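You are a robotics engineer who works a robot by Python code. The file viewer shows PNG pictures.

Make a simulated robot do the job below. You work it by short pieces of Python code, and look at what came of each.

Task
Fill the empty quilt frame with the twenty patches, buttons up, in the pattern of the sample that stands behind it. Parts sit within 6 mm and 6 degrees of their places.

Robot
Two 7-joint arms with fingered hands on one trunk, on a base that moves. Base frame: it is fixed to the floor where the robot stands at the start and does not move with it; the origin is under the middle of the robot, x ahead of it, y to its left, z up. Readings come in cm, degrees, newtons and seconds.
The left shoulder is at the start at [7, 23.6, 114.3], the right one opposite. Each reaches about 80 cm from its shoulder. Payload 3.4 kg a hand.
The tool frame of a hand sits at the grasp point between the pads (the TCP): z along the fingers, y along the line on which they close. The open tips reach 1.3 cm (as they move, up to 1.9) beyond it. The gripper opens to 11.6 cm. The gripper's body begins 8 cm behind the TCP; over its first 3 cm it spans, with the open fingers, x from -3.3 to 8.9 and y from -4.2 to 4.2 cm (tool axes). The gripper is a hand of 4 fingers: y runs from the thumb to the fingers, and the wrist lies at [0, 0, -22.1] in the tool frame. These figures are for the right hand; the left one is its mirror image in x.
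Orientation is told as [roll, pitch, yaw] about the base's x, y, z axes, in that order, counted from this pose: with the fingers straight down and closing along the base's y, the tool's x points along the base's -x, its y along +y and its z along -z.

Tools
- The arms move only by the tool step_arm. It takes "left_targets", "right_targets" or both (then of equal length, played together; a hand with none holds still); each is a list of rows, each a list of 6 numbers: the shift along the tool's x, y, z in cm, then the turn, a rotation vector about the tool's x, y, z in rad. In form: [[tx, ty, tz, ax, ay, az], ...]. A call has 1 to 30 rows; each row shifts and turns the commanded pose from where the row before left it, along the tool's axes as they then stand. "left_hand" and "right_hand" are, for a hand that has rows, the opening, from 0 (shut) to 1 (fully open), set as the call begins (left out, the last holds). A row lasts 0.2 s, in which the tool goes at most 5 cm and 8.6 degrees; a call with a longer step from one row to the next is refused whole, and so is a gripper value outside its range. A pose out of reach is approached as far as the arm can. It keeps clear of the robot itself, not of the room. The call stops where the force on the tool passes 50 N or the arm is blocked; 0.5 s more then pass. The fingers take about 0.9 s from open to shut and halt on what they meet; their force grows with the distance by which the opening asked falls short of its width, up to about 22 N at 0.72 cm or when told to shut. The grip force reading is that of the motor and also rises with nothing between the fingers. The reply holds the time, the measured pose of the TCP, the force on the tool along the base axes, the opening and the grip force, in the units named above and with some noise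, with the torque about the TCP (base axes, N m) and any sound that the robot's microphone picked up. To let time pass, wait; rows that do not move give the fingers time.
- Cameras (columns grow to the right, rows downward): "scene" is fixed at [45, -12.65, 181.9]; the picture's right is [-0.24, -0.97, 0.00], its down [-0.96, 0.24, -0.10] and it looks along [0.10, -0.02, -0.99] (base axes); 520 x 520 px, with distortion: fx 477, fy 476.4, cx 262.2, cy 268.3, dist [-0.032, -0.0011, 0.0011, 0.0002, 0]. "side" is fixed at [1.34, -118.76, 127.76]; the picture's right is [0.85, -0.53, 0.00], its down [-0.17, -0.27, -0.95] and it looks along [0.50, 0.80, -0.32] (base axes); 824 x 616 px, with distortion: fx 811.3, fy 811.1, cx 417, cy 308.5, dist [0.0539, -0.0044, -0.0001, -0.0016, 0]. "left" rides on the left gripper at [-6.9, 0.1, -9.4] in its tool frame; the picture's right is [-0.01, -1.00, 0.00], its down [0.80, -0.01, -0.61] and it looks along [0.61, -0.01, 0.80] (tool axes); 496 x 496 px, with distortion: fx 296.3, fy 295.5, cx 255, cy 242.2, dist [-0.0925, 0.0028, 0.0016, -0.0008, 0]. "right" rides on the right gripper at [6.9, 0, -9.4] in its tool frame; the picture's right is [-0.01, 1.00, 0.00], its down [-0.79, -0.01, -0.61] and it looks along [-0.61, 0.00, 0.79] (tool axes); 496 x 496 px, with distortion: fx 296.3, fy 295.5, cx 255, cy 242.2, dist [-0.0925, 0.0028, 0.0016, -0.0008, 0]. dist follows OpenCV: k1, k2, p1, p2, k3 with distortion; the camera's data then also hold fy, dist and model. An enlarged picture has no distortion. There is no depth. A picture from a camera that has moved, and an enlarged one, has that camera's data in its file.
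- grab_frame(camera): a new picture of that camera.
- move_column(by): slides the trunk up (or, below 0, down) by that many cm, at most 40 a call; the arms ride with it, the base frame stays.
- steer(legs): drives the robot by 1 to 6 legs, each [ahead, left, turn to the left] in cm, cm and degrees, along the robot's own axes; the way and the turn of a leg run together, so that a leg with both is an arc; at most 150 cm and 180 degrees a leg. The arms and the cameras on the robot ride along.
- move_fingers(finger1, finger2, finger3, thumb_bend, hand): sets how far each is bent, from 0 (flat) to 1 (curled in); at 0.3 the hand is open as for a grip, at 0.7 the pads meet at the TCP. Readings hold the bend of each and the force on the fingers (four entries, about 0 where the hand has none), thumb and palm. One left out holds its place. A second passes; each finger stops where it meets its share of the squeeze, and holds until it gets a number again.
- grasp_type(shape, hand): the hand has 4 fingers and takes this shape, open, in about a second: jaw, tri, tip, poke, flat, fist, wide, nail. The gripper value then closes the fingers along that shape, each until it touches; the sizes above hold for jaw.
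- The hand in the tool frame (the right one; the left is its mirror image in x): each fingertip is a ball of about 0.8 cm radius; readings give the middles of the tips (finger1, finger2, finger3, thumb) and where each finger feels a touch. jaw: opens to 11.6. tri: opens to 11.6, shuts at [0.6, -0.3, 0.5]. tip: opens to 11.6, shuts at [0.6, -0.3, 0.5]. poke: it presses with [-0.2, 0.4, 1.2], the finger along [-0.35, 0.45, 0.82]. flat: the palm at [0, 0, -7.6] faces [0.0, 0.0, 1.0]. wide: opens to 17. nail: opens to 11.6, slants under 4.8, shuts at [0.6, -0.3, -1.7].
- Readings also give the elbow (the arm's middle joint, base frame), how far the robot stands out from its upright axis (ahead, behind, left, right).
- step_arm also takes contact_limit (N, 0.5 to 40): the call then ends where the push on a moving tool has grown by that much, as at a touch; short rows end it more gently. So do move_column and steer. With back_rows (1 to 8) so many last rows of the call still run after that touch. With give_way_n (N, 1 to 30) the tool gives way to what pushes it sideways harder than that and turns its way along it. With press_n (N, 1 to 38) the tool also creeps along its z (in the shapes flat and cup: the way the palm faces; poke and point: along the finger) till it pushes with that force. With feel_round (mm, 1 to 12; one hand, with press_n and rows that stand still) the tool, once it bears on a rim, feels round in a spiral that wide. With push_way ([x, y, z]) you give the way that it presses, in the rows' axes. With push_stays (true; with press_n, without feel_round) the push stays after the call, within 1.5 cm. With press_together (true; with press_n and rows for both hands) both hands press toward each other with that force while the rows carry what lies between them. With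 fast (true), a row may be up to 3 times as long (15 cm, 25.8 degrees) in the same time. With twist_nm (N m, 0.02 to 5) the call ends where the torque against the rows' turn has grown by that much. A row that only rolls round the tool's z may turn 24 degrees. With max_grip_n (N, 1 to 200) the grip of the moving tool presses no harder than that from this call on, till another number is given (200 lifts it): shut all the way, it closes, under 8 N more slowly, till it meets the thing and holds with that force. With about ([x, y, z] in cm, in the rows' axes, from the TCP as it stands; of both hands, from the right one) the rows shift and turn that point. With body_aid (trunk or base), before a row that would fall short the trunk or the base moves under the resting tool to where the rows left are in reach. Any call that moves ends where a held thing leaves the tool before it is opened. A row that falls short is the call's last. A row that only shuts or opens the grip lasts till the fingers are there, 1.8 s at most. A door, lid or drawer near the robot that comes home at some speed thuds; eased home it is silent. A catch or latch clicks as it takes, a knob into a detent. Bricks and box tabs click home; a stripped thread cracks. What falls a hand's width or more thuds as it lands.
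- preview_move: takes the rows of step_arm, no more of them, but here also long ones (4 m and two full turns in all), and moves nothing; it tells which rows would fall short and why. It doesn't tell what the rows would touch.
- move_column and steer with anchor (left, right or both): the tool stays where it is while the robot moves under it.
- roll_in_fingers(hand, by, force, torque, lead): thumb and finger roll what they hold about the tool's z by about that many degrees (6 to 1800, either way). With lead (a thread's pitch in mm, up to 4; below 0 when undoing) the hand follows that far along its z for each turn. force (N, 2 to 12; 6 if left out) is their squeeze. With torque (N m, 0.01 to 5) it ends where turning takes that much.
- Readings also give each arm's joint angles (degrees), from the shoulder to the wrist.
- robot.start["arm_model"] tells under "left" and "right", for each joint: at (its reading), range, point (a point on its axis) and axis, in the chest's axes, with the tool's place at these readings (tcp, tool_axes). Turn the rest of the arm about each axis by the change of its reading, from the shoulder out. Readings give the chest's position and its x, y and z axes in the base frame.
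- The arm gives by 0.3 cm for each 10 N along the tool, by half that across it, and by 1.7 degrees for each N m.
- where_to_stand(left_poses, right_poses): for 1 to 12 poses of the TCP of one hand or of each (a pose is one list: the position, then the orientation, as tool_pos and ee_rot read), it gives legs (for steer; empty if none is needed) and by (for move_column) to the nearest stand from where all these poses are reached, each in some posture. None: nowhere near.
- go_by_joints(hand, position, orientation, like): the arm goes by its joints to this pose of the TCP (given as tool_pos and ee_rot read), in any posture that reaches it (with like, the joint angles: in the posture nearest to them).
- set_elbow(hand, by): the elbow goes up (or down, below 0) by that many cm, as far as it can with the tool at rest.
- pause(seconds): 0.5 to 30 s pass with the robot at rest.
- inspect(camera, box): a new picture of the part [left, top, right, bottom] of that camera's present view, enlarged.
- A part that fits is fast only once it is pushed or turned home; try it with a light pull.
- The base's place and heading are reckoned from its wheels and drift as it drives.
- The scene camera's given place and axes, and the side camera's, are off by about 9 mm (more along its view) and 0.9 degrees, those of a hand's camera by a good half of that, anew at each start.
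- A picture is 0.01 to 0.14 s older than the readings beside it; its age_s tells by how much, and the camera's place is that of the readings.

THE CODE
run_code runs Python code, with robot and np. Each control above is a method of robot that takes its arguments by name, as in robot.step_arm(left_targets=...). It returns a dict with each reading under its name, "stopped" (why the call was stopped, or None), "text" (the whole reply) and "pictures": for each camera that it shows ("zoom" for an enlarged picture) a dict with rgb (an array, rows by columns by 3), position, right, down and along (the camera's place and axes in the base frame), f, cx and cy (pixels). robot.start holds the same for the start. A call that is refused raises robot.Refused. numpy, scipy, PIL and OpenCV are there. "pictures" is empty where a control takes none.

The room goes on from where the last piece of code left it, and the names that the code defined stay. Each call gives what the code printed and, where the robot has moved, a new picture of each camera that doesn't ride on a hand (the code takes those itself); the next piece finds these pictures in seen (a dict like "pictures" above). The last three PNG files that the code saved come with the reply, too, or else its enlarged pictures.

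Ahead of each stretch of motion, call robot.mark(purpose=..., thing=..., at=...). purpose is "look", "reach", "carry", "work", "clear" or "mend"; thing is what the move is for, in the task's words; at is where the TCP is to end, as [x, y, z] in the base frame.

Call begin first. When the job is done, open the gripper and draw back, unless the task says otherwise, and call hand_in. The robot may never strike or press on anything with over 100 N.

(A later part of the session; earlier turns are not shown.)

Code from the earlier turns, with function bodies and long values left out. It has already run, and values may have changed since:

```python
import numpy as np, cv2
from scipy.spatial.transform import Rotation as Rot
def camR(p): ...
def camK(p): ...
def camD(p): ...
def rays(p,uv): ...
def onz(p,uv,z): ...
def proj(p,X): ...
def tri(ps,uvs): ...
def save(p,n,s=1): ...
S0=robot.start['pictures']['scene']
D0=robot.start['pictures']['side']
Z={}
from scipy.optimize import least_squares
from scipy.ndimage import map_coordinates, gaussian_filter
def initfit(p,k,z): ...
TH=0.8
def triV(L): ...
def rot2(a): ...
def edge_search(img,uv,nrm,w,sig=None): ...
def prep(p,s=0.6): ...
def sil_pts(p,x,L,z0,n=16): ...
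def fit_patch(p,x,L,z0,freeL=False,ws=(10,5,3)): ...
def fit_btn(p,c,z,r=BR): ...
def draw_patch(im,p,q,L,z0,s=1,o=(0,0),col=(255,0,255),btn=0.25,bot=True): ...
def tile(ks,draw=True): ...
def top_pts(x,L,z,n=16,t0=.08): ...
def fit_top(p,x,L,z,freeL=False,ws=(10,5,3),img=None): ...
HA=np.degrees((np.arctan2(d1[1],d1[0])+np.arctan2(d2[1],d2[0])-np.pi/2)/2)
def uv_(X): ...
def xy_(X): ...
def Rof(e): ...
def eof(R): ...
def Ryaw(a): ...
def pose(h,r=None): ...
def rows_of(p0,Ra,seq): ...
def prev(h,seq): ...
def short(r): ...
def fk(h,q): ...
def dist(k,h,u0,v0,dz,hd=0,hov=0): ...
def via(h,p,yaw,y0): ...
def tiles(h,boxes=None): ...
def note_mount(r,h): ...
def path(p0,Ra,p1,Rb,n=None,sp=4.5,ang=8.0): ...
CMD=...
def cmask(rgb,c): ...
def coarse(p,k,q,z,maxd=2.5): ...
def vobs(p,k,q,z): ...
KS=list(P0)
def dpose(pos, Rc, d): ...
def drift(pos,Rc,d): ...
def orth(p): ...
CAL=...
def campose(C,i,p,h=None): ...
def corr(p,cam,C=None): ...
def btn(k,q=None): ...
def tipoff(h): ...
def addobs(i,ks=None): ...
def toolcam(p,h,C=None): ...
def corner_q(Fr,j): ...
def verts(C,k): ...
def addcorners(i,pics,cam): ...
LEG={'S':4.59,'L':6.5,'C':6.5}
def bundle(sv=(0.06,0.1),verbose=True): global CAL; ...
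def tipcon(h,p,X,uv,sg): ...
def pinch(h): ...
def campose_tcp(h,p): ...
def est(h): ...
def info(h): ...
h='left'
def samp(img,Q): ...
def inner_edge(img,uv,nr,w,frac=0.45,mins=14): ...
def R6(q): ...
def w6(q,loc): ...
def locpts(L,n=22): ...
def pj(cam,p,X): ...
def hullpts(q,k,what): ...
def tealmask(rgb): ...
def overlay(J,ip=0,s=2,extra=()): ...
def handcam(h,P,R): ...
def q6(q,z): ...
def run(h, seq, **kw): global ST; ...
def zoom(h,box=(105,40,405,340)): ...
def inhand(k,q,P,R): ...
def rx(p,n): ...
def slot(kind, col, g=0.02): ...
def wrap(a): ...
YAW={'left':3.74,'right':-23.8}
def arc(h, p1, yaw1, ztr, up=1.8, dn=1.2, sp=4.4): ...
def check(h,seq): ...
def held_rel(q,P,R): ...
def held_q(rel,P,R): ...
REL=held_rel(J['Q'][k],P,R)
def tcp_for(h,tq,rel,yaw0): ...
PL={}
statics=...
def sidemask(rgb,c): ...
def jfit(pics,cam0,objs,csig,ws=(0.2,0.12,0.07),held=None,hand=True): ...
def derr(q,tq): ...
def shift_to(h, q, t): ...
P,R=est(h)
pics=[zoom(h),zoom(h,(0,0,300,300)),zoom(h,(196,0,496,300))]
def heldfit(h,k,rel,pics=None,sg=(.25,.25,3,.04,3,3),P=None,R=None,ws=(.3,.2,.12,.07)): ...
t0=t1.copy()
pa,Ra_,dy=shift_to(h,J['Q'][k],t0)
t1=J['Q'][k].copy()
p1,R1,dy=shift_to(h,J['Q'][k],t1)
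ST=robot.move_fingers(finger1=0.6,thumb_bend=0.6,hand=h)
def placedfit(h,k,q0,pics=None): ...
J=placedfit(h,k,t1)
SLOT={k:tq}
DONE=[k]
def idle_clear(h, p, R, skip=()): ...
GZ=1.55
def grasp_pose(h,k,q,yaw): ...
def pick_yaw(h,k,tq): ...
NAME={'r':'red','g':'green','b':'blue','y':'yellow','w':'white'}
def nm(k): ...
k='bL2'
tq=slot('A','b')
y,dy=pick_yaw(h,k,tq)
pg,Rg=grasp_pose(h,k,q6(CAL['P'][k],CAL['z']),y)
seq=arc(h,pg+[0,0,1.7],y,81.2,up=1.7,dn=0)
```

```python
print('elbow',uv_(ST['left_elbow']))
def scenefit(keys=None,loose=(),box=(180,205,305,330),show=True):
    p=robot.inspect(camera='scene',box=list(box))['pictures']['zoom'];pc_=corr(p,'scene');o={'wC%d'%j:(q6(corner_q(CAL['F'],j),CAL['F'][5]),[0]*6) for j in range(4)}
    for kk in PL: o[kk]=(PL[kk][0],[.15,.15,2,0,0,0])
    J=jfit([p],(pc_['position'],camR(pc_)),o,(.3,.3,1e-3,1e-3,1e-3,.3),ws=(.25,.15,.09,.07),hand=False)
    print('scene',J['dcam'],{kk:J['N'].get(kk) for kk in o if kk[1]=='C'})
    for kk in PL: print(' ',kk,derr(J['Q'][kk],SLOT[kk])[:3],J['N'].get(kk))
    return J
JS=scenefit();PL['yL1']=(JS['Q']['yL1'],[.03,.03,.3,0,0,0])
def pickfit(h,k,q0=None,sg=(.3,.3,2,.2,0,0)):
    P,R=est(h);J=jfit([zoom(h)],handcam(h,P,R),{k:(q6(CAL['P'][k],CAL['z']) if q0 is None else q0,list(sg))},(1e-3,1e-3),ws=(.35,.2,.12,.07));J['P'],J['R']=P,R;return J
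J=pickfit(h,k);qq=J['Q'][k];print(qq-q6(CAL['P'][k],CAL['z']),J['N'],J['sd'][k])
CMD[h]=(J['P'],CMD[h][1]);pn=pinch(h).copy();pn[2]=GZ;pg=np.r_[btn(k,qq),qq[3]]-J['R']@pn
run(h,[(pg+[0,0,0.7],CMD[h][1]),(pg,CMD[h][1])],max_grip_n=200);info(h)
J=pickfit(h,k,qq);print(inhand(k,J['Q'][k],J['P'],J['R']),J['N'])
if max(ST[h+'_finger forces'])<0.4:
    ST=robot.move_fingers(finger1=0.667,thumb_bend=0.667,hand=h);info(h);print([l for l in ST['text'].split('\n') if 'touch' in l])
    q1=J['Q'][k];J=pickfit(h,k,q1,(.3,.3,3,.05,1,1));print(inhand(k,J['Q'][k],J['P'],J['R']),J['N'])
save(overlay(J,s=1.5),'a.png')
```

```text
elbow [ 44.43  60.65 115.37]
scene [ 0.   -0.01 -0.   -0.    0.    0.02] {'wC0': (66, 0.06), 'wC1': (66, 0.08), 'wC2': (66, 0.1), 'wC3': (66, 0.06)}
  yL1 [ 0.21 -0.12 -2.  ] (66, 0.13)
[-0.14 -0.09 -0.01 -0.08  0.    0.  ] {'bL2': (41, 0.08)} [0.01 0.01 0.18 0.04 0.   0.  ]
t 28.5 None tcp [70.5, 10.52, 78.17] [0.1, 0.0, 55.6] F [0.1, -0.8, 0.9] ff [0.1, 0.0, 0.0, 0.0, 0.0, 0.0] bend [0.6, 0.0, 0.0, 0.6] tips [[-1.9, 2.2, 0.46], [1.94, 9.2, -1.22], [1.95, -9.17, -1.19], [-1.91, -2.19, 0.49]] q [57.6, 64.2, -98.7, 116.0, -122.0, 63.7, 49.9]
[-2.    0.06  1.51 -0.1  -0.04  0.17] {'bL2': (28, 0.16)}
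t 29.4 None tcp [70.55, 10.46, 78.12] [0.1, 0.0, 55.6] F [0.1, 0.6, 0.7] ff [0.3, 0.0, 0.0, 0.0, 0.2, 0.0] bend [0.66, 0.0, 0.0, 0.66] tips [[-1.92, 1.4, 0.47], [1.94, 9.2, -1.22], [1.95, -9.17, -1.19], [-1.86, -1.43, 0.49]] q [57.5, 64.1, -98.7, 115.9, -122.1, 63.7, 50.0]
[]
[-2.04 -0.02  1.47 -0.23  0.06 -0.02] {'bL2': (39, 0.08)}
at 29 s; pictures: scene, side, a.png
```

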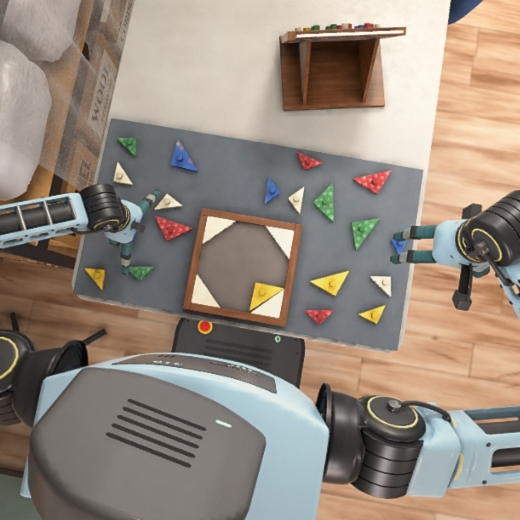

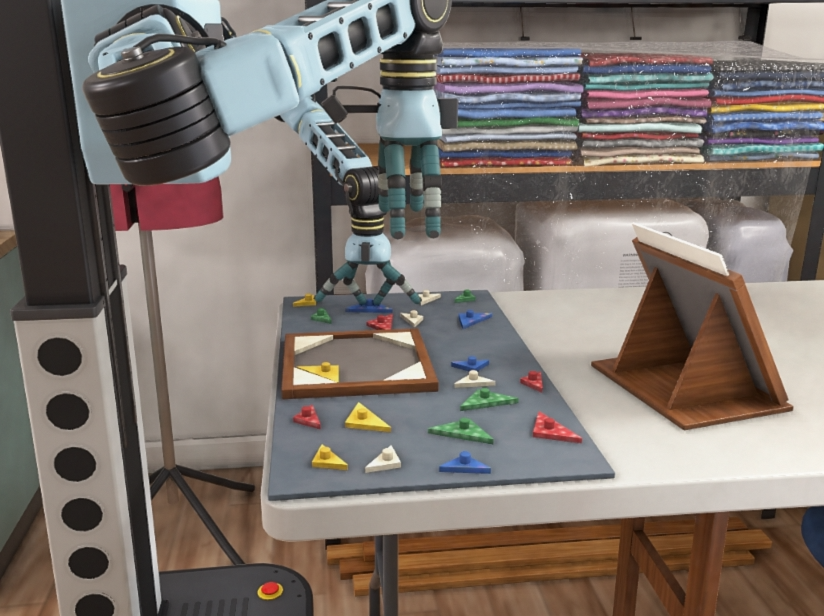

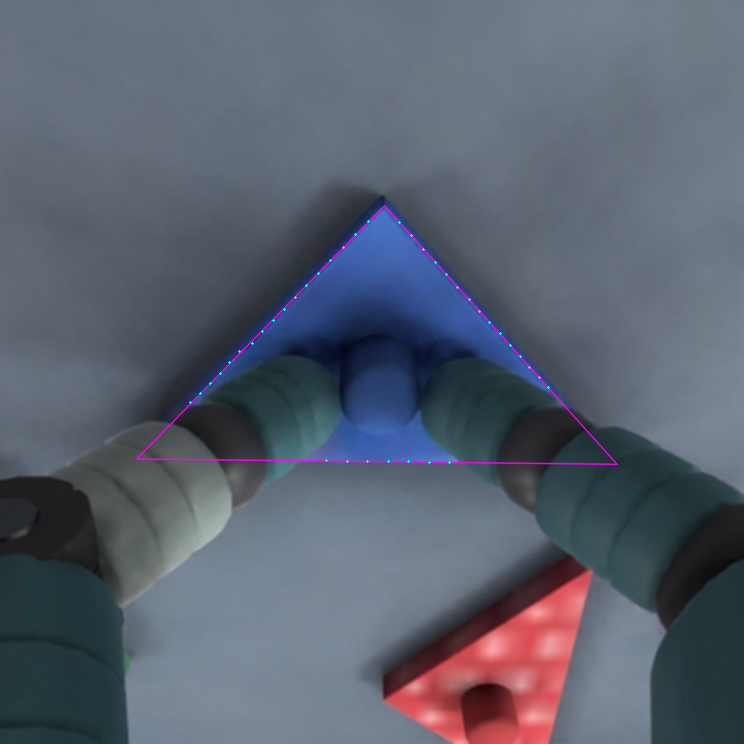

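```python
ST=robot.move_fingers(finger1=0.695,thumb_bend=0.695,hand=h);info(h);print([l for l in ST['text'].split('\n') if 'touch' in l])
q1=J['Q'][k];J=pickfit(h,k,q1,(.3,.3,3,.05,1,1));print(inhand(k,J['Q'][k],J['P'],J['R']),J['N'])
Sc,Dc=corr(S0,'scene'),corr(D0,'side')
def vline(pa,ua,pb,ub):
    a=rays(pa,[ua])[0][:2];b=rays(pb,[ub])[0][:2];t=np.linalg.solve(np.c_[a,-b],pb['position'][:2]-pa['position'][:2]);return uv_(pa['position'][:2]+a*t[0])
for ua in[(43,167),(65,178),(90,192)]:
    for ub in[(420,50),(422,200)]: print(vline(Sc,ua,Dc,ub),end=' ')
print()
for z in(0,5,10): print(uv_(onz(corr(Z['sc'],'side'),[(257,444)],z)))
save(np.hstack([robot.inspect(camera='side',box=[290,0,560,300])['pictures']['zoom']['rgb'],cv2.resize(robot.start['pictures']['left']['rgb'],(613,613))]),'a.png')
```

```text
t 30.5 None tcp [70.66, 10.56, 78.3] [0.1, -0.1, 55.6] F [3.0, -0.8, 3.6] ff [12.9, 0.0, 0.1, 0.1, 10.9, 0.0] bend [0.65, 0.0, 0.0, 0.69] tips [[-1.87, 1.41, 0.65], [1.94, 9.2, -1.22], [1.95, -9.17, -1.19], [-1.88, -1.01, 0.49]] q [57.6, 64.1, -98.6, 116.0, -122.0, 63.9, 49.9]
['left_touch: [[-1.83, 1.08, 1.08], -, -, [-2.12, -0.37, 0.49]]']
[-2.05  0.15  1.6  -0.31  1.71  0.04] {'bL2': (41, 0.22)}
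[73.99 68.33] [74.94 70.43] [73.57 65.24] [74.49 67.2 ] [73.18 62.43] [74.07 64.26] 
[[52.73 71.53  0.  ]]
[[52.62 64.5   5.  ]]
[[52.5  57.46 10.  ]]
at 30 s; pictures: scene, side, a.png
```

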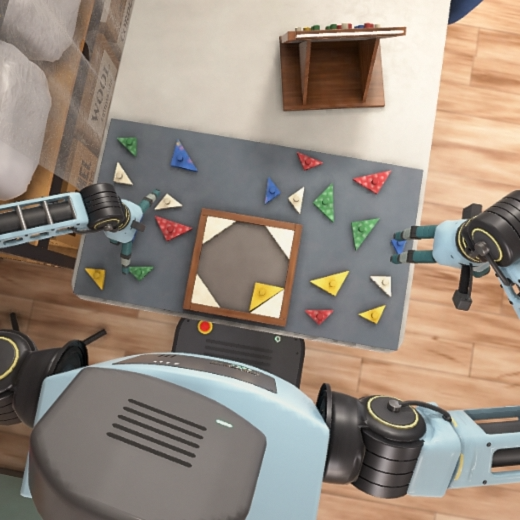

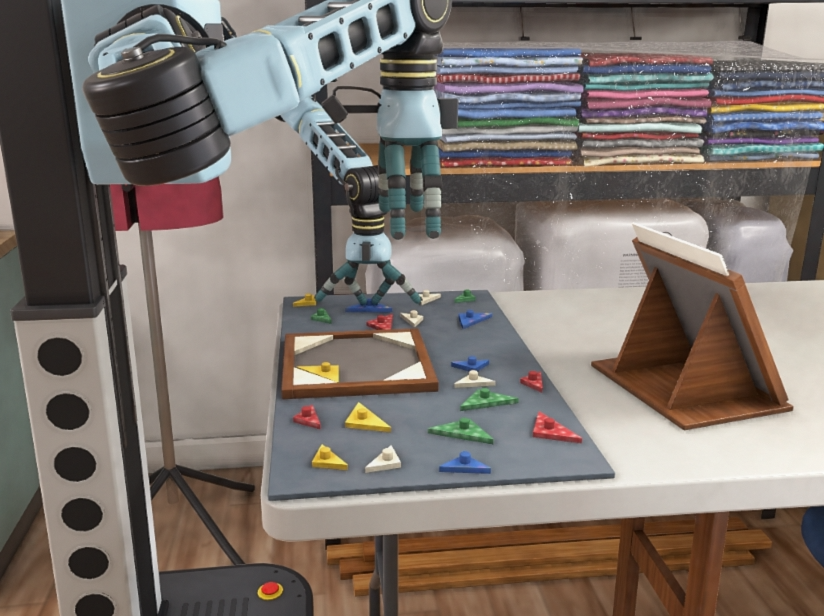

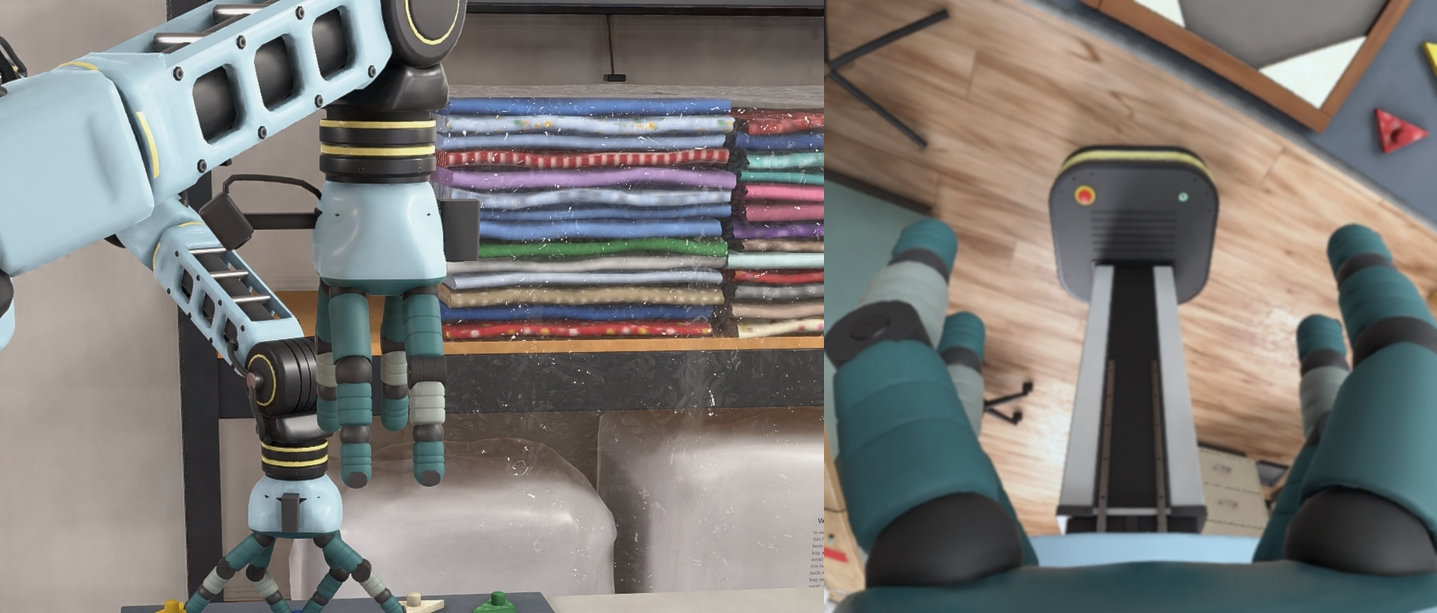

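```python
qh=J['Q'][k].copy();qh[4:]=0;REL=held_rel(qh,J['P'],J['R']);CMD[h]=(CMD[h][0],CMD[h][1])
def carry(h,k,tq,off,hov=1.15,ztr=81.9,dn=0.9,**kw):
    t0=tq.copy();t0[:2]+=rot2(tq[2])@np.array(off);t0[3]+=hov
    p1,y1=tcp_for(h,t0,REL,YAW[h]);seq=arc(h,p1,y1,ztr,up=2.0,dn=dn)
    if not check(h,seq): return None
    robot.mark(purpose='carry',thing=nm(k),at=(p1-[0,0,hov]).tolist());run(h,seq,**kw);YAW[h]=y1;info(h)
    J=heldfit(h,k,REL);print(J['d'],J['N'],'err',derr(J['Q'][k],tq),J['sd'][k]);CMD[h]=(J['P'],CMD[h][1]);return J
def show(J,s=1.5,extra=()): save(np.hstack([cv2.resize(J['pics'][0]['rgb'],None,fx=s,fy=s,interpolation=cv2.INTER_CUBIC),overlay(J,s=s,extra=extra)]),'a.png')
J=carry(h,k,tq,[0.4,0],hov=0.6,dn=1.4,max_grip_n=6);print(inhand(k,J['Q'][k],J['P'],J['R']),[l for l in ST['text'].split('\n') if 'touch' in l]);show(J)
```

```text
t 35.1 None tcp [53.5, -2.65, 79.46] [-0.1, 0.1, -69.0] F [-0.3, -0.2, -0.2] ff [1.7, 0.0, 0.0, 0.1, 1.6, 0.0] bend [0.65, 0.0, 0.0, 0.69] tips [[-1.91, 1.5, 0.56], [1.94, 9.2, -1.22], [1.95, -9.17, -1.19], [-1.94, -1.18, 0.47]] q [65.8, 28.6, -115.4, 123.6, -129.6, 74.0, -29.5]
[ 0.01  0.06 -0.1   0.01 -0.    0.04] {'wC0': (11, 0.17), 'wC1': (63, 0.03), 'wC2': (7, 0.1), 'yL1': (25, 0.07), 'bL2': (80, 0.13)} err [ 0.58  0.07  0.14  0.42 -1.86 -0.28] [0.02 0.02 0.23 0.04 0.74 1.15]
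[-2.15  0.11  1.57 -1.77 -0.38  0.09] ['left_touch: [[-2.07, 0.84, 0.6], -, -, [-1.97, -0.47, 0.67]]']
at 35 s; pictures: scene, side, a.png
```

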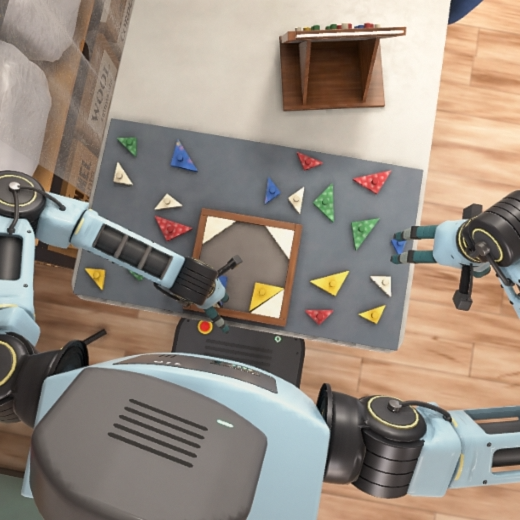

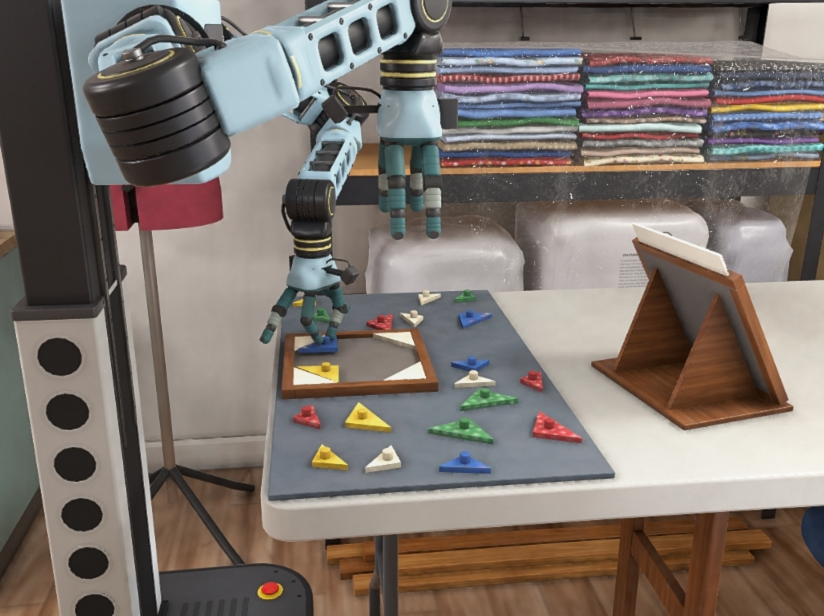

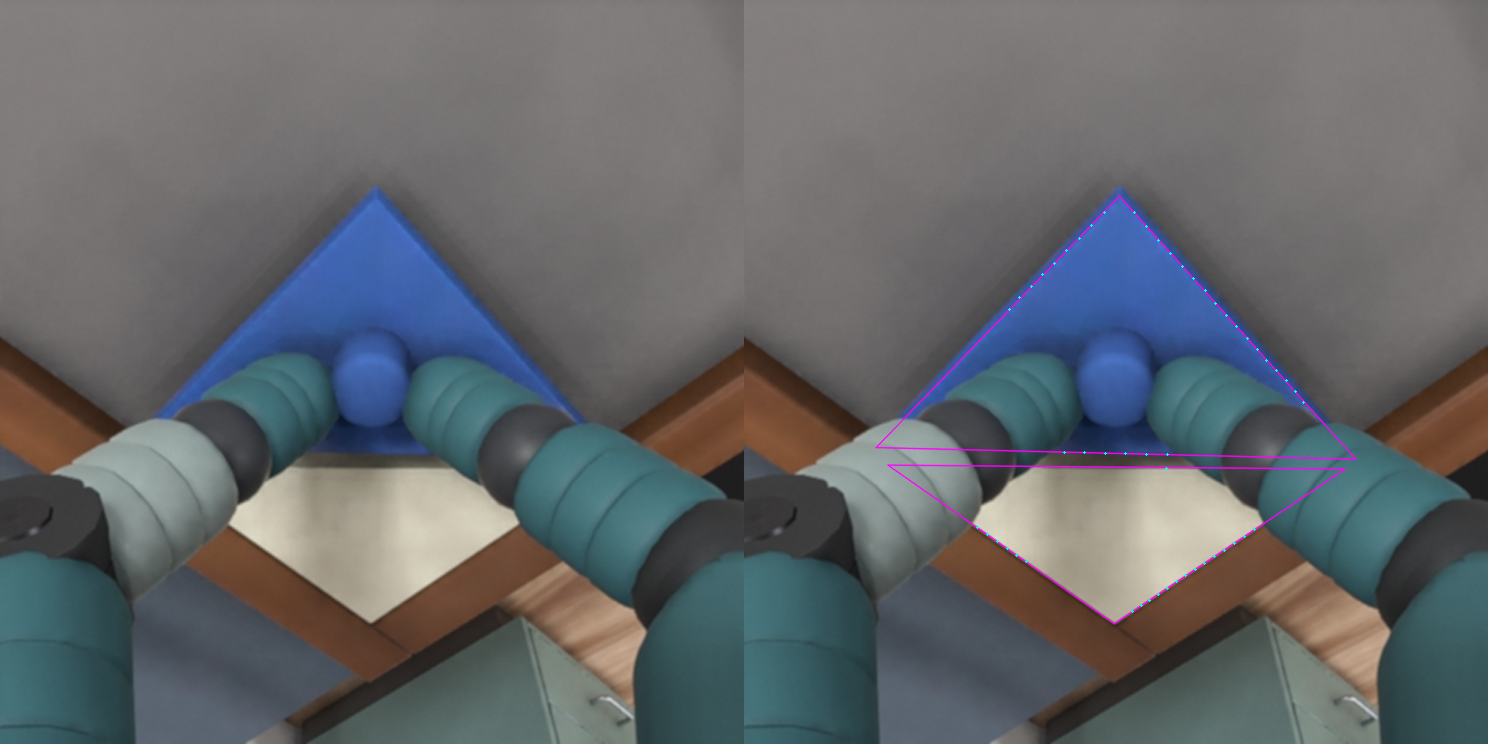

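```python
def level(q,k):
    # where the patch lies once it has levelled out under the pinch
    b=w6(q,np.array([[0.0572*LEG[k[1]],0,1.0]]))[0];return np.r_[b[:2]-rot2(q[2])@[0.0572*LEG[k[1]],0],q[2],b[2]-1.0,0,0]
def goto_rel(h,k,J,tq,steps,**kw):
    q=level(J['Q'][k],k);seq=[]
    for s_ in steps:
        t=tq.copy();t[:2]+=rot2(tq[2])@np.array(s_[:2]);t[3]+=s_[2];p,R_,dy=shift_to(h,q,t);seq.append((p,R_))
    run(h,seq,**kw);YAW[h]+=dy;info(h)
    J=heldfit(h,k,REL);print(J['d'],J['N'],'err',derr(J['Q'][k],tq));CMD[h]=(J['P'],CMD[h][1]);return J
REL=held_rel(J['Q'][k],J['P'],J['R'])
J=goto_rel(h,k,J,tq,[(0.3,0,0.04),(-0.02,0,0.0)]);show(J)
```

```text
t 35.9 None tcp [53.26, -1.95, 79.13] [-0.1, 0.1, -69.0] F [-0.1, -1.8, 0.5] ff [1.4, 0.0, 0.0, 0.0, 1.8, 0.0] bend [0.65, 0.0, 0.0, 0.69] tips [[-1.91, 1.5, 0.56], [1.94, 9.2, -1.22], [1.95, -9.17, -1.19], [-1.94, -1.18, 0.47]] q [65.4, 29.3, -116.2, 124.2, -130.9, 73.7, -29.1]
[ 0.09  0.01 -0.05 -0.02  0.02  0.18] {'wC0': (6, 0.06), 'wC1': (44, 0.03), 'yL1': (19, 0.62), 'bL2': (96, 0.16)} err [-0.    0.09 -0.1   0.14 -1.07 -1.78]
at 36 s; pictures: scene, side, a.png
```

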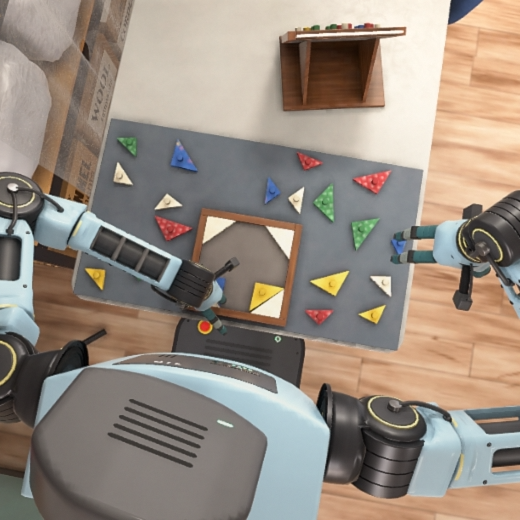

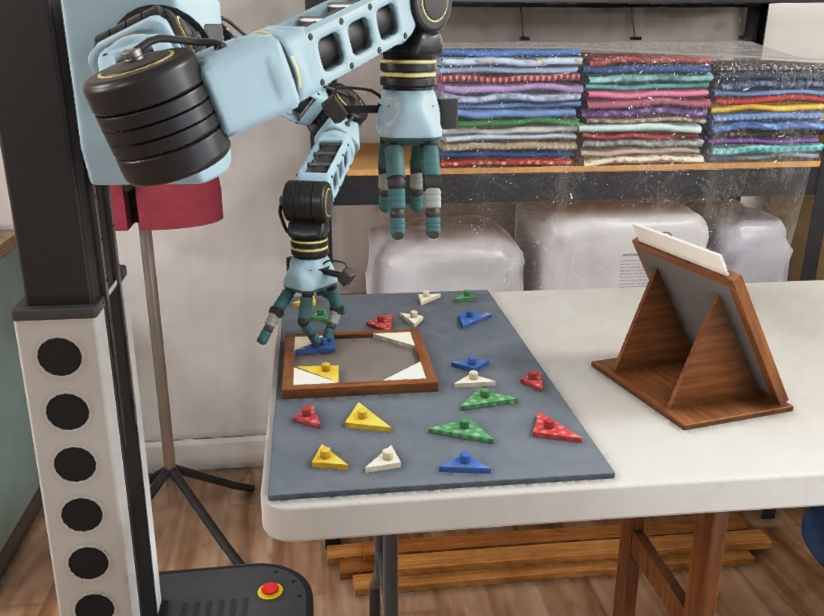

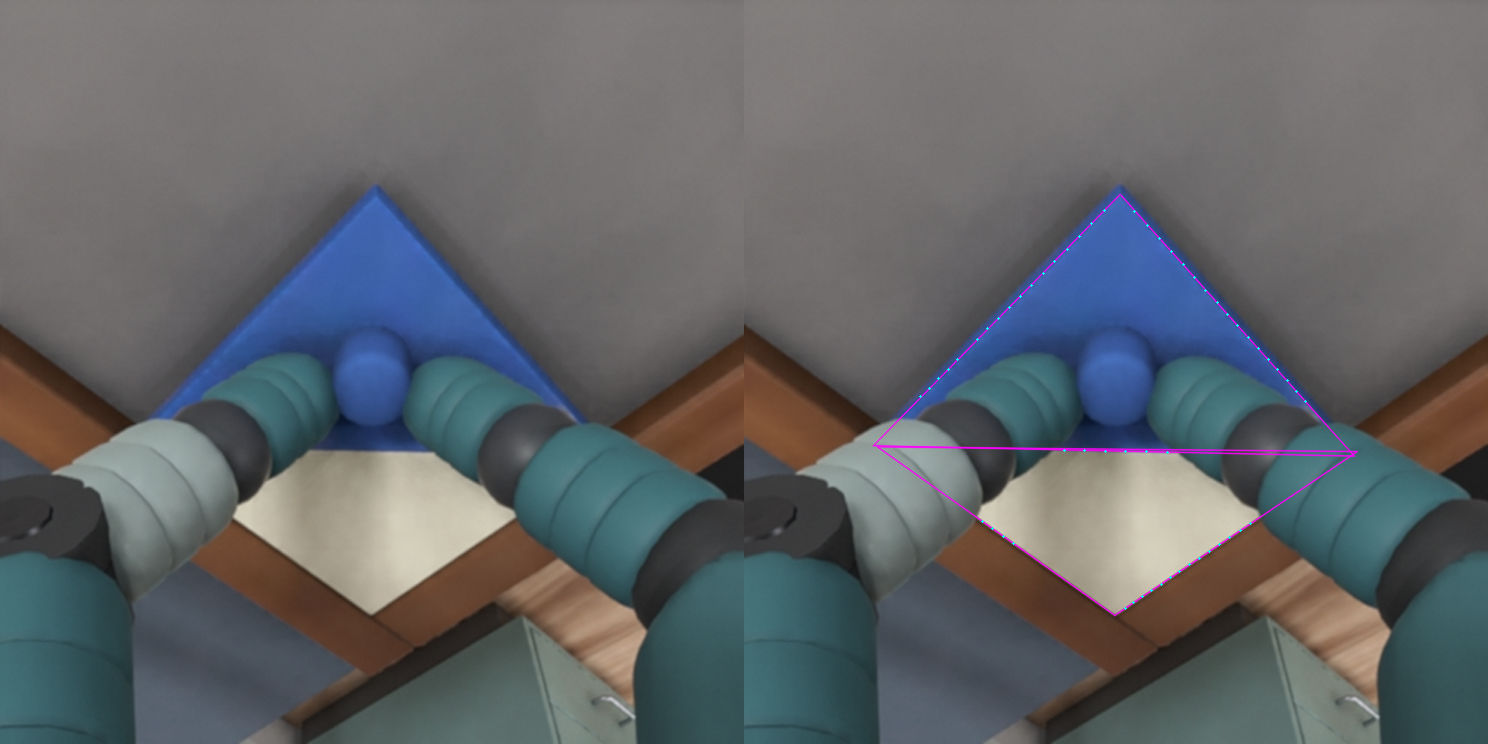

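```python
def release(h,k,J,tq,b=0.632):
    global ST
    robot.mark(purpose='clear',thing=nm(k),at=CMD[h][0].tolist())
    ST=robot.move_fingers(finger1=b,thumb_bend=b,hand=h);info(h)
    J2=placedfit(h,k,level(J['Q'][k],k));print(J2['dcam'],J2['N'],'placed',derr(J2['Q'][k],tq)[:3])
    PL[k]=(J2['Q'][k],[.03,.03,.3,0,0,0]);SLOT[k]=tq;CMD[h]=(J2['P'],CMD[h][1]);DONE.append(k);return J2
J=release(h,k,J,tq);show(J)
```

```text
t 36.8 None tcp [53.26, -1.91, 79.11] [-0.1, 0.1, -69.0] F [0.6, 0.7, -0.3] ff [0.0, 0.0, 0.0, 0.1, 0.1, 0.0] bend [0.63, 0.0, 0.0, 0.62] tips [[-1.89, 1.76, 0.5], [1.94, 9.2, -1.22], [1.95, -9.17, -1.19], [-1.85, -1.86, 0.37]] q [65.3, 29.3, -116.2, 124.2, -130.9, 73.7, -29.1]
[ 0.09  0.03 -0.08  0.    0.01  0.22] {'wC0': (5, 0.26), 'wC1': (73, 0.1), 'yL1': (19, 0.64), 'bL2': (91, 0.19)} placed [-0.02  0.09 -0.05]
at 37 s; pictures: scene, side, a.png
```

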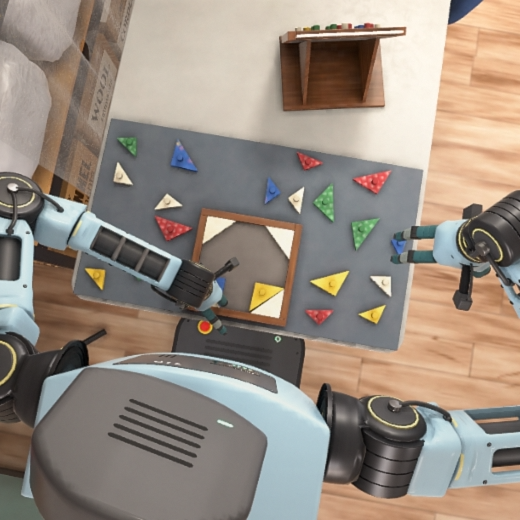

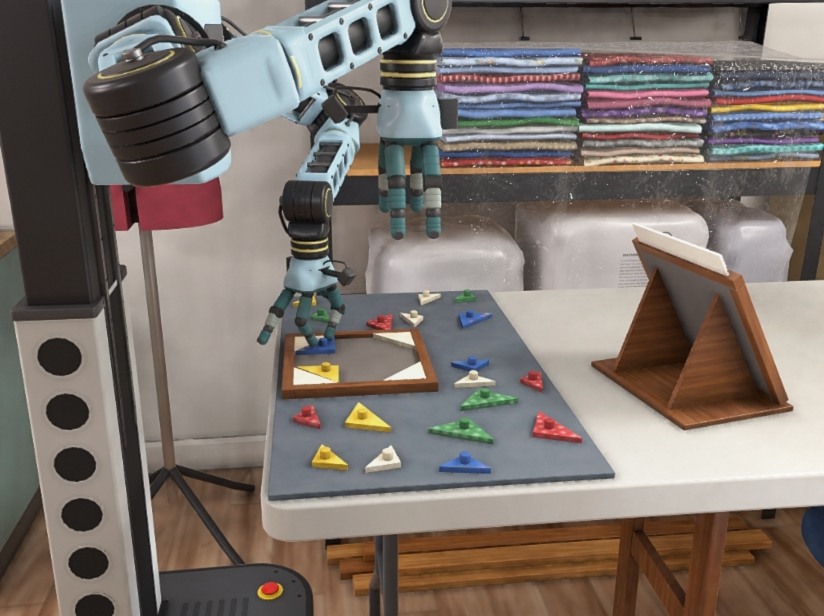

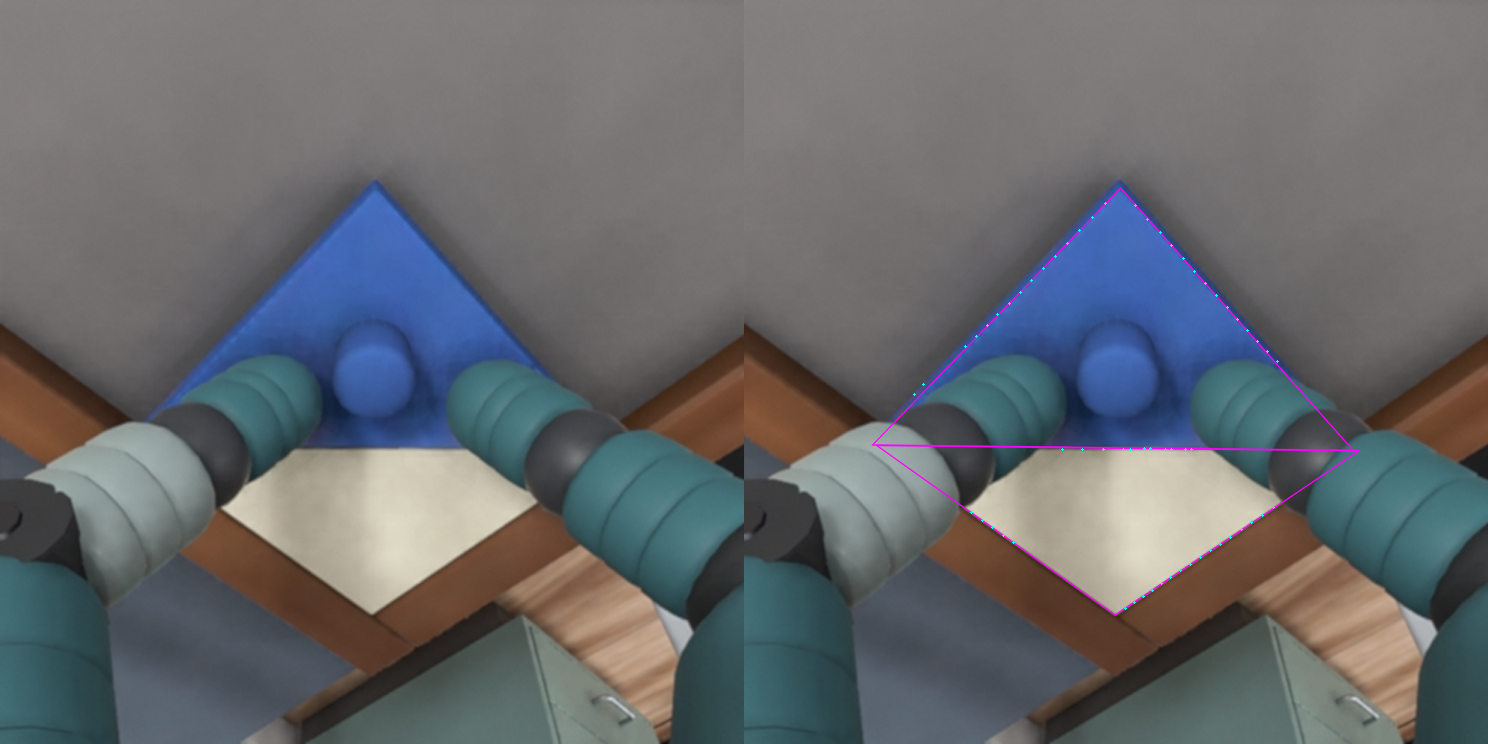

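```python
def info(h):
    T=np.array(ST[h+'_fingertips']);f=ST[h+'_finger forces']
    print('t',ST['t'],ST['stopped'],'F',ST[h+'_ft_force'],'ff',f[0],f[4],'idle',f[1],f[2],'tips',T[0].tolist(),T[3].tolist(),'elbow',uv_(ST[h+'_elbow']).round(0),'j7',ST[h+'_joint angles'][6])
def reach(h,k,tq,up=1.7,ztr=81.2):
    y,dy=pick_yaw(h,k,tq);pg,Rg=grasp_pose(h,k,q6(CAL['P'][k],CAL['z']),y);c=idle_clear(h,pg,Rg,[k]);print(k,'yaw',round(y-HA),'turn',round(dy),'idle room',c)
    seq=arc(h,pg+[0,0,1.7],y,ztr,up=up,dn=0)
    if c<0.1 or not check(h,seq): return False
    robot.mark(purpose='reach',thing=nm(k),at=pg.tolist());run(h,seq);YAW[h]=y;info(h);return ST['stopped'] is None
CLOSE=0.68
def grip(h,k):
    global ST,REL
    J=pickfit(h,k);qq=J['Q'][k];print('seen',qq[:4]-q6(CAL['P'][k],CAL['z'])[:4],J['N'])
    if J['N'].get(k,(0,9))[0]<18 or J['N'][k][1]>0.4 or abs(qq[3]-CAL['z'])>0.3: show(J);return None
    CMD[h]=(J['P'],CMD[h][1]);pn=pinch(h).copy();pn[2]=GZ;pg=np.r_[btn(k,qq),qq[3]]-J['R']@pn
    run(h,[(pg+[0,0,0.6],CMD[h][1]),(pg,CMD[h][1])],max_grip_n=6)
    J=pickfit(h,k,qq,(.3,.3,1,.08,0,0));ih=inhand(k,J['Q'][k],J['P'],J['R']);print('down',ih,J['N'])
    e=ih[:3]-pn
    if max(ST[h+'_finger forces'])>0.4 or abs(e[0])>0.16 or abs(e[1])>0.25 or abs(e[2])>0.15: info(h);show(J);return None
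    return close(h,k,J)
def close(h,k,J):
    global ST,REL
    z0=J['Q'][k][3]-J['P'][2]
    ST=robot.move_fingers(finger1=CLOSE,thumb_bend=CLOSE,hand=h);info(h)
    P,R=est(h);q1=J['Q'][k].copy();q1[:2]+=(P-J['P'])[:2];q1[3]=P[2]+z0
    J=pickfit(h,k,q1,(.3,.3,3,.03,.5,.5));print('held',inhand(k,J['Q'][k],J['P'],J['R']),J['N'])
    qh=J['Q'][k].copy();qh[4:]=0;REL=held_rel(qh,J['P'],J['R'])
    f=ST[h+'_finger forces']
    if min(f[0],f[4])<0.6: show(J);return None
    return J
def scene_update(keys=None):
    JS=scenefit()
    for kk in PL:
        n=JS['N'].get(kk,(0,9))
        if n[0]>=48 and n[1]<0.3: PL[kk]=(JS['Q'][kk],[.02,.02,.25,0,0,0])
    return JS
k='wS2';tq=slot('W','y')
if reach(h,k,tq):
    JS=scene_update();J=grip(h,k)
    if J: save(np.hstack([JS['pics'][0]['rgb'][:496],overlay(J,s=1)]),'a.png',1.4)
```

```text
wS2 yaw 17 turn -17 idle room 8.13
t 39.3 None F [0.1, -0.5, 0.2] ff 0.1 0.1 idle 0.0 0.1 tips [-1.89, 1.76, 0.5] [-1.92, -1.8, 0.34] elbow [ 52.  55. 115.] j7 -9.8
scene [ 0.01 -0.01 -0.   -0.    0.    0.02] {'wC0': (66, 0.14), 'wC1': (66, 0.17), 'wC2': (66, 0.09), 'wC3': (66, 0.1)}
  yL1 [ 0.21 -0.13 -2.02] (66, 0.12)
  bL2 [-0.02  0.09  0.13] (50, 0.16)
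seen [-0.05  0.03  0.06  0.03] {'wS2': (36, 0.04)}
down [-2.03 -0.06  1.46 -0.07 -0.04  0.25] {'wS2': (20, 0.05)}
t 41.5 None F [-0.2, -0.4, 1.2] ff 2.6 2.8 idle 0.0 0.1 tips [-1.95, 1.46, 0.6] [-2.0, -1.23, 0.5] elbow [ 52.  55. 114.] j7 -10.2
held [-2.06  0.03  1.46 -0.07  0.04  0.63] {'wS2': (11, 0.07)}
at 41 s; pictures: scene, side, a.png
```

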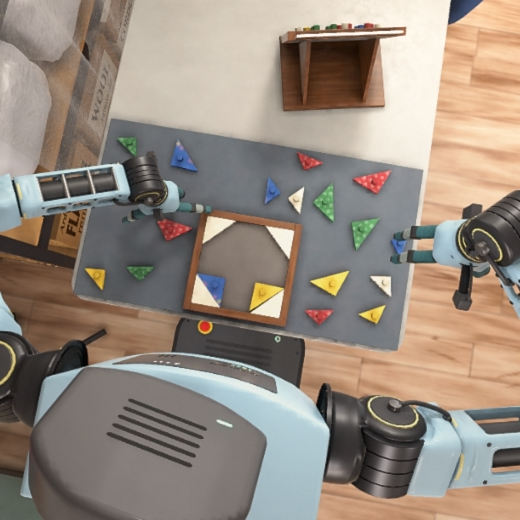

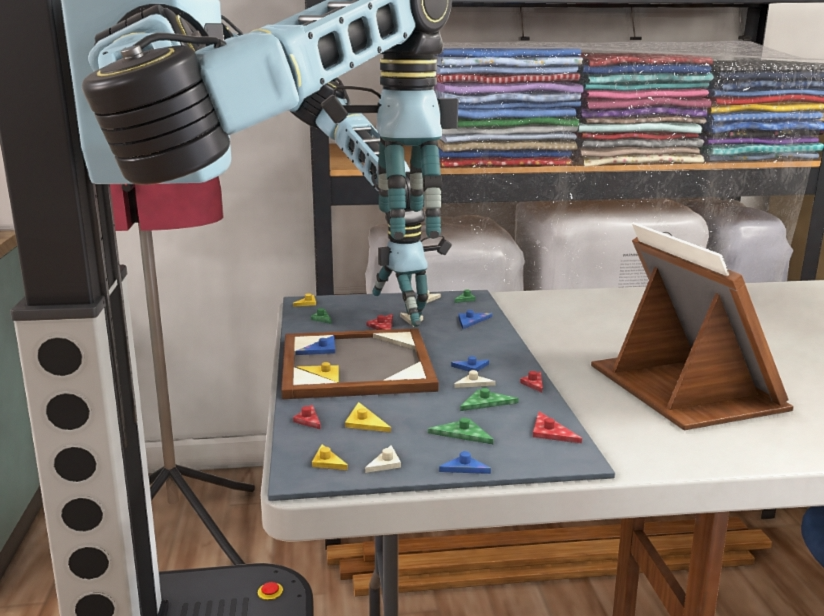

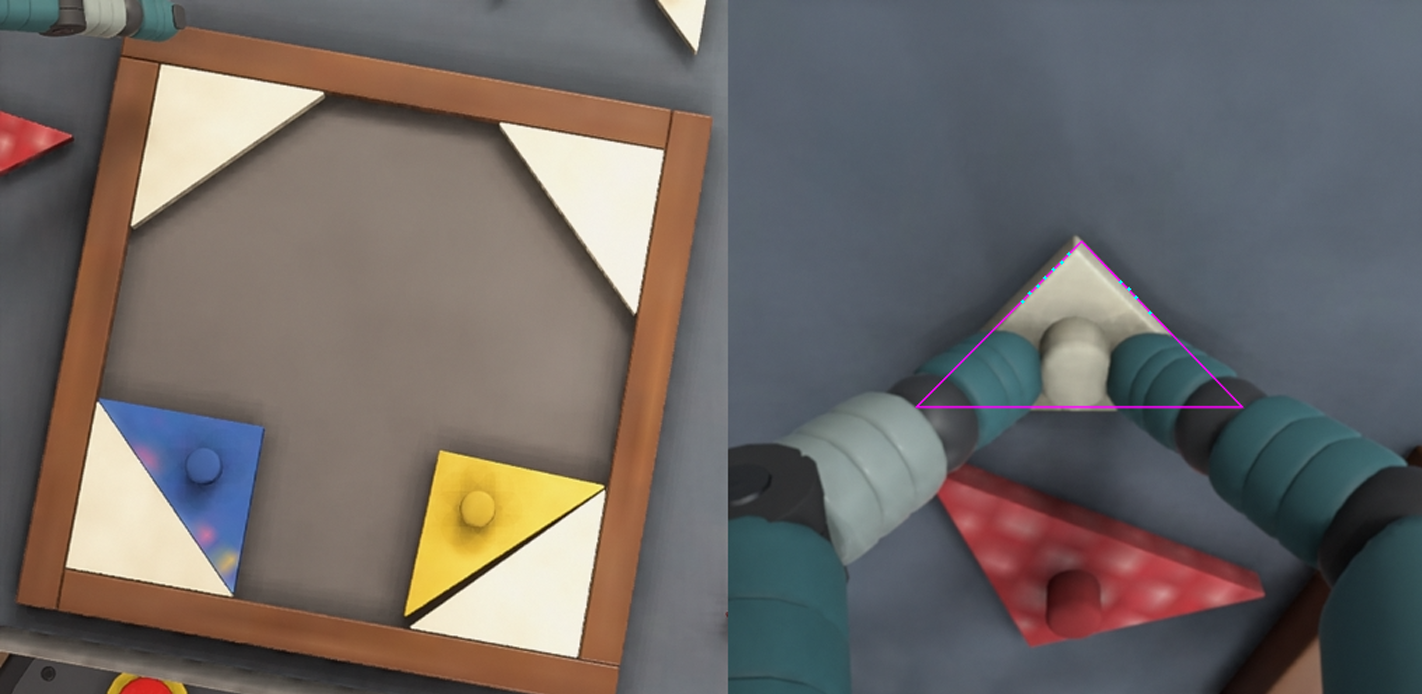

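```python
def fingermask(rgb):
    # fingers: teal parts, closed over their dark and grey joints
    hsv=cv2.cvtColor(rgb,cv2.COLOR_RGB2HSV_FULL).astype(float);H=hsv[...,0]*360/256
    m=((H>163)&(H<200)&(hsv[...,1]>0.3*255)).astype(np.uint8);m=cv2.morphologyEx(m,cv2.MORPH_OPEN,np.ones((5,5),np.uint8))
    n,l,stt,cen=cv2.connectedComponentsWithStats(m);out=np.zeros_like(m);W=m.shape[1];big=[i for i in range(1,n) if stt[i,4]>300]
    for side in(0,1):
        ii=[i for i in big if (cen[i,0]<W/2)==(side==0)]
        if ii:
            pts=np.argwhere(np.isin(l,ii))[:,::-1].astype(np.int32);cv2.fillConvexPoly(out,cv2.convexHull(pts),1)
    return cv2.dilate(out,np.ones((9,9),np.uint8))>0
def both_pts(p,cam,q,k,n=40):
    loc,dr=top_pts(np.zeros(3),LEG[k[1]],0.0,n,0.03);uv=pj(cam,p,w6(q,loc))
    t=pj(cam,p,w6(q,loc+0.05*dr))-uv;t/=np.linalg.norm(t,axis=1,keepdims=True);nr=np.c_[t[:,1],-t[:,0]]
    inn=pj(cam,p,w6(q,loc+0.1*np.c_[-dr[:,1],dr[:,0],dr[:,2]]))-uv;nr*=-np.sign((inn*nr).sum(1))[:,None]
    sw=((pj(cam,p,w6(q,loc-[0,0,TH]))-uv)*nr).sum(1);v=sw>3
    return np.vstack([loc,loc[v]-[0,0,TH]]),np.vstack([nr,nr[v]]),np.r_[np.where(v,sw,99),sw[v]],np.r_[np.tile(np.repeat([0,1,2],n),1),np.repeat([3,4,5],n)[v]]
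def fine(p,cam,q0,k,rng=0.3,ra=3,sg=(.3,.3,3,.03,1.5,1.5),others=()):
    img=prep(p,0.9);Hh,W=img.shape[:2];gy,gx=np.gradient(img,axis=(0,1));occ=fingermask(p['rgb']).astype(np.uint8)
    hl=cv2.convexHull(pj(cam,p,hullpts(q0,k,'btn')).astype(np.int32));cv2.fillConvexPoly(occ,hl,1);cv2.polylines(occ,[hl],True,1,5)
    def vis(uv):
        P=np.round(uv).astype(int);ins=(P[...,0]>4)&(P[...,1]>4)&(P[...,0]<W-5)&(P[...,1]<Hh-5);P=np.clip(P,0,[W-1,Hh-1]);return ins&(occ[P[...,1],P[...,0]]==0)
    cm=gaussian_filter(cmask2(p['rgb'],k[0]).astype(float),1.0)
    loc,nr,sw,eid=both_pts(p,cam,q0,k);g=np.arange(-rng,rng+1e-6,0.02);D=np.array([(a,b,0) for a in g for b in g]);best=(-1,None);top=eid<3
    for da in np.arange(-ra,ra+.01,0.75):
        q=q0.copy();q[2]+=da;X=w6(q,loc);v0=vis(pj(cam,p,X));uv=pj(cam,p,(X[v0][None]+D[:,None]).reshape(-1,3)).reshape(len(D),-1,2);n_=nr[v0]
        I=np.clip(np.round(uv).astype(int),0,[W-1,Hh-1]);G=np.linalg.norm(gx[I[...,1],I[...,0]]*n_[None,:,:1]+gy[I[...,1],I[...,0]]*n_[None,:,1:],axis=-1)
        I2=np.clip(np.round(uv-2.5*n_).astype(int),0,[W-1,Hh-1]);ins=0.3+0.7*cm[I2[...,1],I2[...,0]]
        sc=(G/(G+5)*vis(uv)*ins).sum(1)/v0.sum()-0.03*(D**2).sum(1)/rng**2-0.01*(da/max(ra,1))**2;j=sc.argmax()
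        if sc[j]>best[0]: q[:2]+=D[j,:2];best=(sc[j],q)
    q=best[1];sg=np.array(sg,float);fr=sg>0;qp=np.r_[q[:2],q0[2:]]
    for w in(3.5,2.5,2.5):
        loc,nr,sw,eid=both_pts(p,cam,q,k);uv=pj(cam,p,w6(q,loc));v=vis(uv)&vis(uv+3*nr)&vis(uv-3*nr);loc,nr,sw,uv,eid=loc[v],nr[v],sw[v],uv[v],eid[v]
        s=np.arange(-w,w+.01,.25);Pp=uv[:,None]+s[None,:,None]*nr[:,None];tg=np.c_[-nr[:,1],nr[:,0]]
        G=np.linalg.norm(sum(samp(gx,Pp+o*tg[:,None])*nr[:,None,:1]+samp(gy,Pp+o*tg[:,None])*nr[:,None,1:] for o in(-2,0,2))/3,axis=-1)
        G2=np.where(np.abs(s)[None]<=np.maximum(1.5,sw[:,None]*0.5),G,0);j=G2.argmax(1);r_=np.arange(len(j));ok=(j>0)&(j<len(s)-1);jj=np.clip(j,1,len(s)-2)
        ok&=(G[r_,jj]>2.0)&(G[r_,jj]>=G[r_,jj-1])&(G[r_,jj]>=G[r_,jj+1])
        ww=np.clip(G2-0.9*G[r_,jj][:,None],0,None)+1e-9;off=(ww*s).sum(1)/ww.sum(1);e=(uv+off[:,None]*nr)[ok];wt=(np.minimum(1,G[r_,jj]/8)*np.where(eid<3,1,0.5))[ok]
        def res(x):
            qq=qp.copy();qq[fr]+=x;r=((pj(cam,p,w6(qq,loc[ok]))-e)*nr[ok]).sum(1)*wt/1.2;return np.r_[np.sign(r)*np.sqrt(np.log1p(r*r)),x/sg[fr]]
        so=least_squares(res,(q-qp)[fr],max_nfev=20);q=qp.copy();q[fr]+=so.x
    sd=np.zeros(6);sd[fr]=np.sqrt(np.diag(np.linalg.inv(so.jac.T@so.jac)));r=((pj(cam,p,w6(q,loc[ok]))-e)*nr[ok]).sum(1)
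    return dict(q=q,sd=sd,n=np.bincount(eid[ok],minlength=6).tolist(),r=round(float(np.median(np.abs(r))),2),score=round(float(best[0]),2),e=e,p=p,cam=cam)
def cmask2(rgb,c):
    hsv=cv2.cvtColor(rgb,cv2.COLOR_RGB2HSV_FULL).astype(float);H=hsv[...,0]*360/256;Sa=hsv[...,1]/255;V=hsv[...,2]/255
    if c=='w': return (V>0.3)&(Sa<0.45)&(H>30)&(H<110)&((Sa>0.1)|(V>0.62))|((V>0.8)&(Sa<0.1))
    return {'r':((H<14)|(H>335))&(Sa>0.25),'y':(H>35)&(H<70)&(Sa>0.45),'b':(H>205)&(H<300)&(Sa>0.42),'g':(H>85)&(H<160)&(Sa>0.18)}[c]
_cm=cmask
def cmask(rgb,c):
    if c!='w': return _cm(rgb,c)
    return cmask2(rgb,c)&(rgb.max(2)>140)
def fshow(Fi,k,s=1.5):
    p=Fi['p'];im=cv2.resize(p['rgb'],None,fx=s,fy=s,interpolation=cv2.INTER_CUBIC)
    for z,col in((-TH,(0,255,0)),(0,(255,0,255))):
        X=w6(Fi['q'],np.c_[triV(LEG[k[1]]),np.full(3,z)]);cv2.polylines(im,[np.round(((pj(Fi['cam'],p,X)+.5)*s-.5)*16).astype(np.int32)],True,col,1,cv2.LINE_AA,4)
    return im
FB={'left':{'S':(155,100,355,300),'L':(120,65,390,335)},'right':{'S':(155,90,355,290),'L':(120,55,390,325)}}
pz=zoom(h,FB[h][k[1]]);Fi=fine(pz,J['cam'],held_q(REL,J['P'],J['R']),k,sg=(.3,.3,3,.03,.3,.3));print(inhand(k,Fi['q'],J['P'],J['R']),Fi['sd'],Fi['n'],Fi['r'],Fi['score'])
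save(np.hstack([cv2.resize(pz['rgb'],None,fx=1.5,fy=1.5,interpolation=cv2.INTER_CUBIC),fshow(Fi,k)]),'a.png')
```

```text
[-1.93  0.13  1.49 -0.1   0.24  0.35] [0.01 0.01 0.27 0.03 0.28 0.26] [19, 5, 15, 21, 0, 23] 0.83 0.59
at 41 s; pictures: a.png
```

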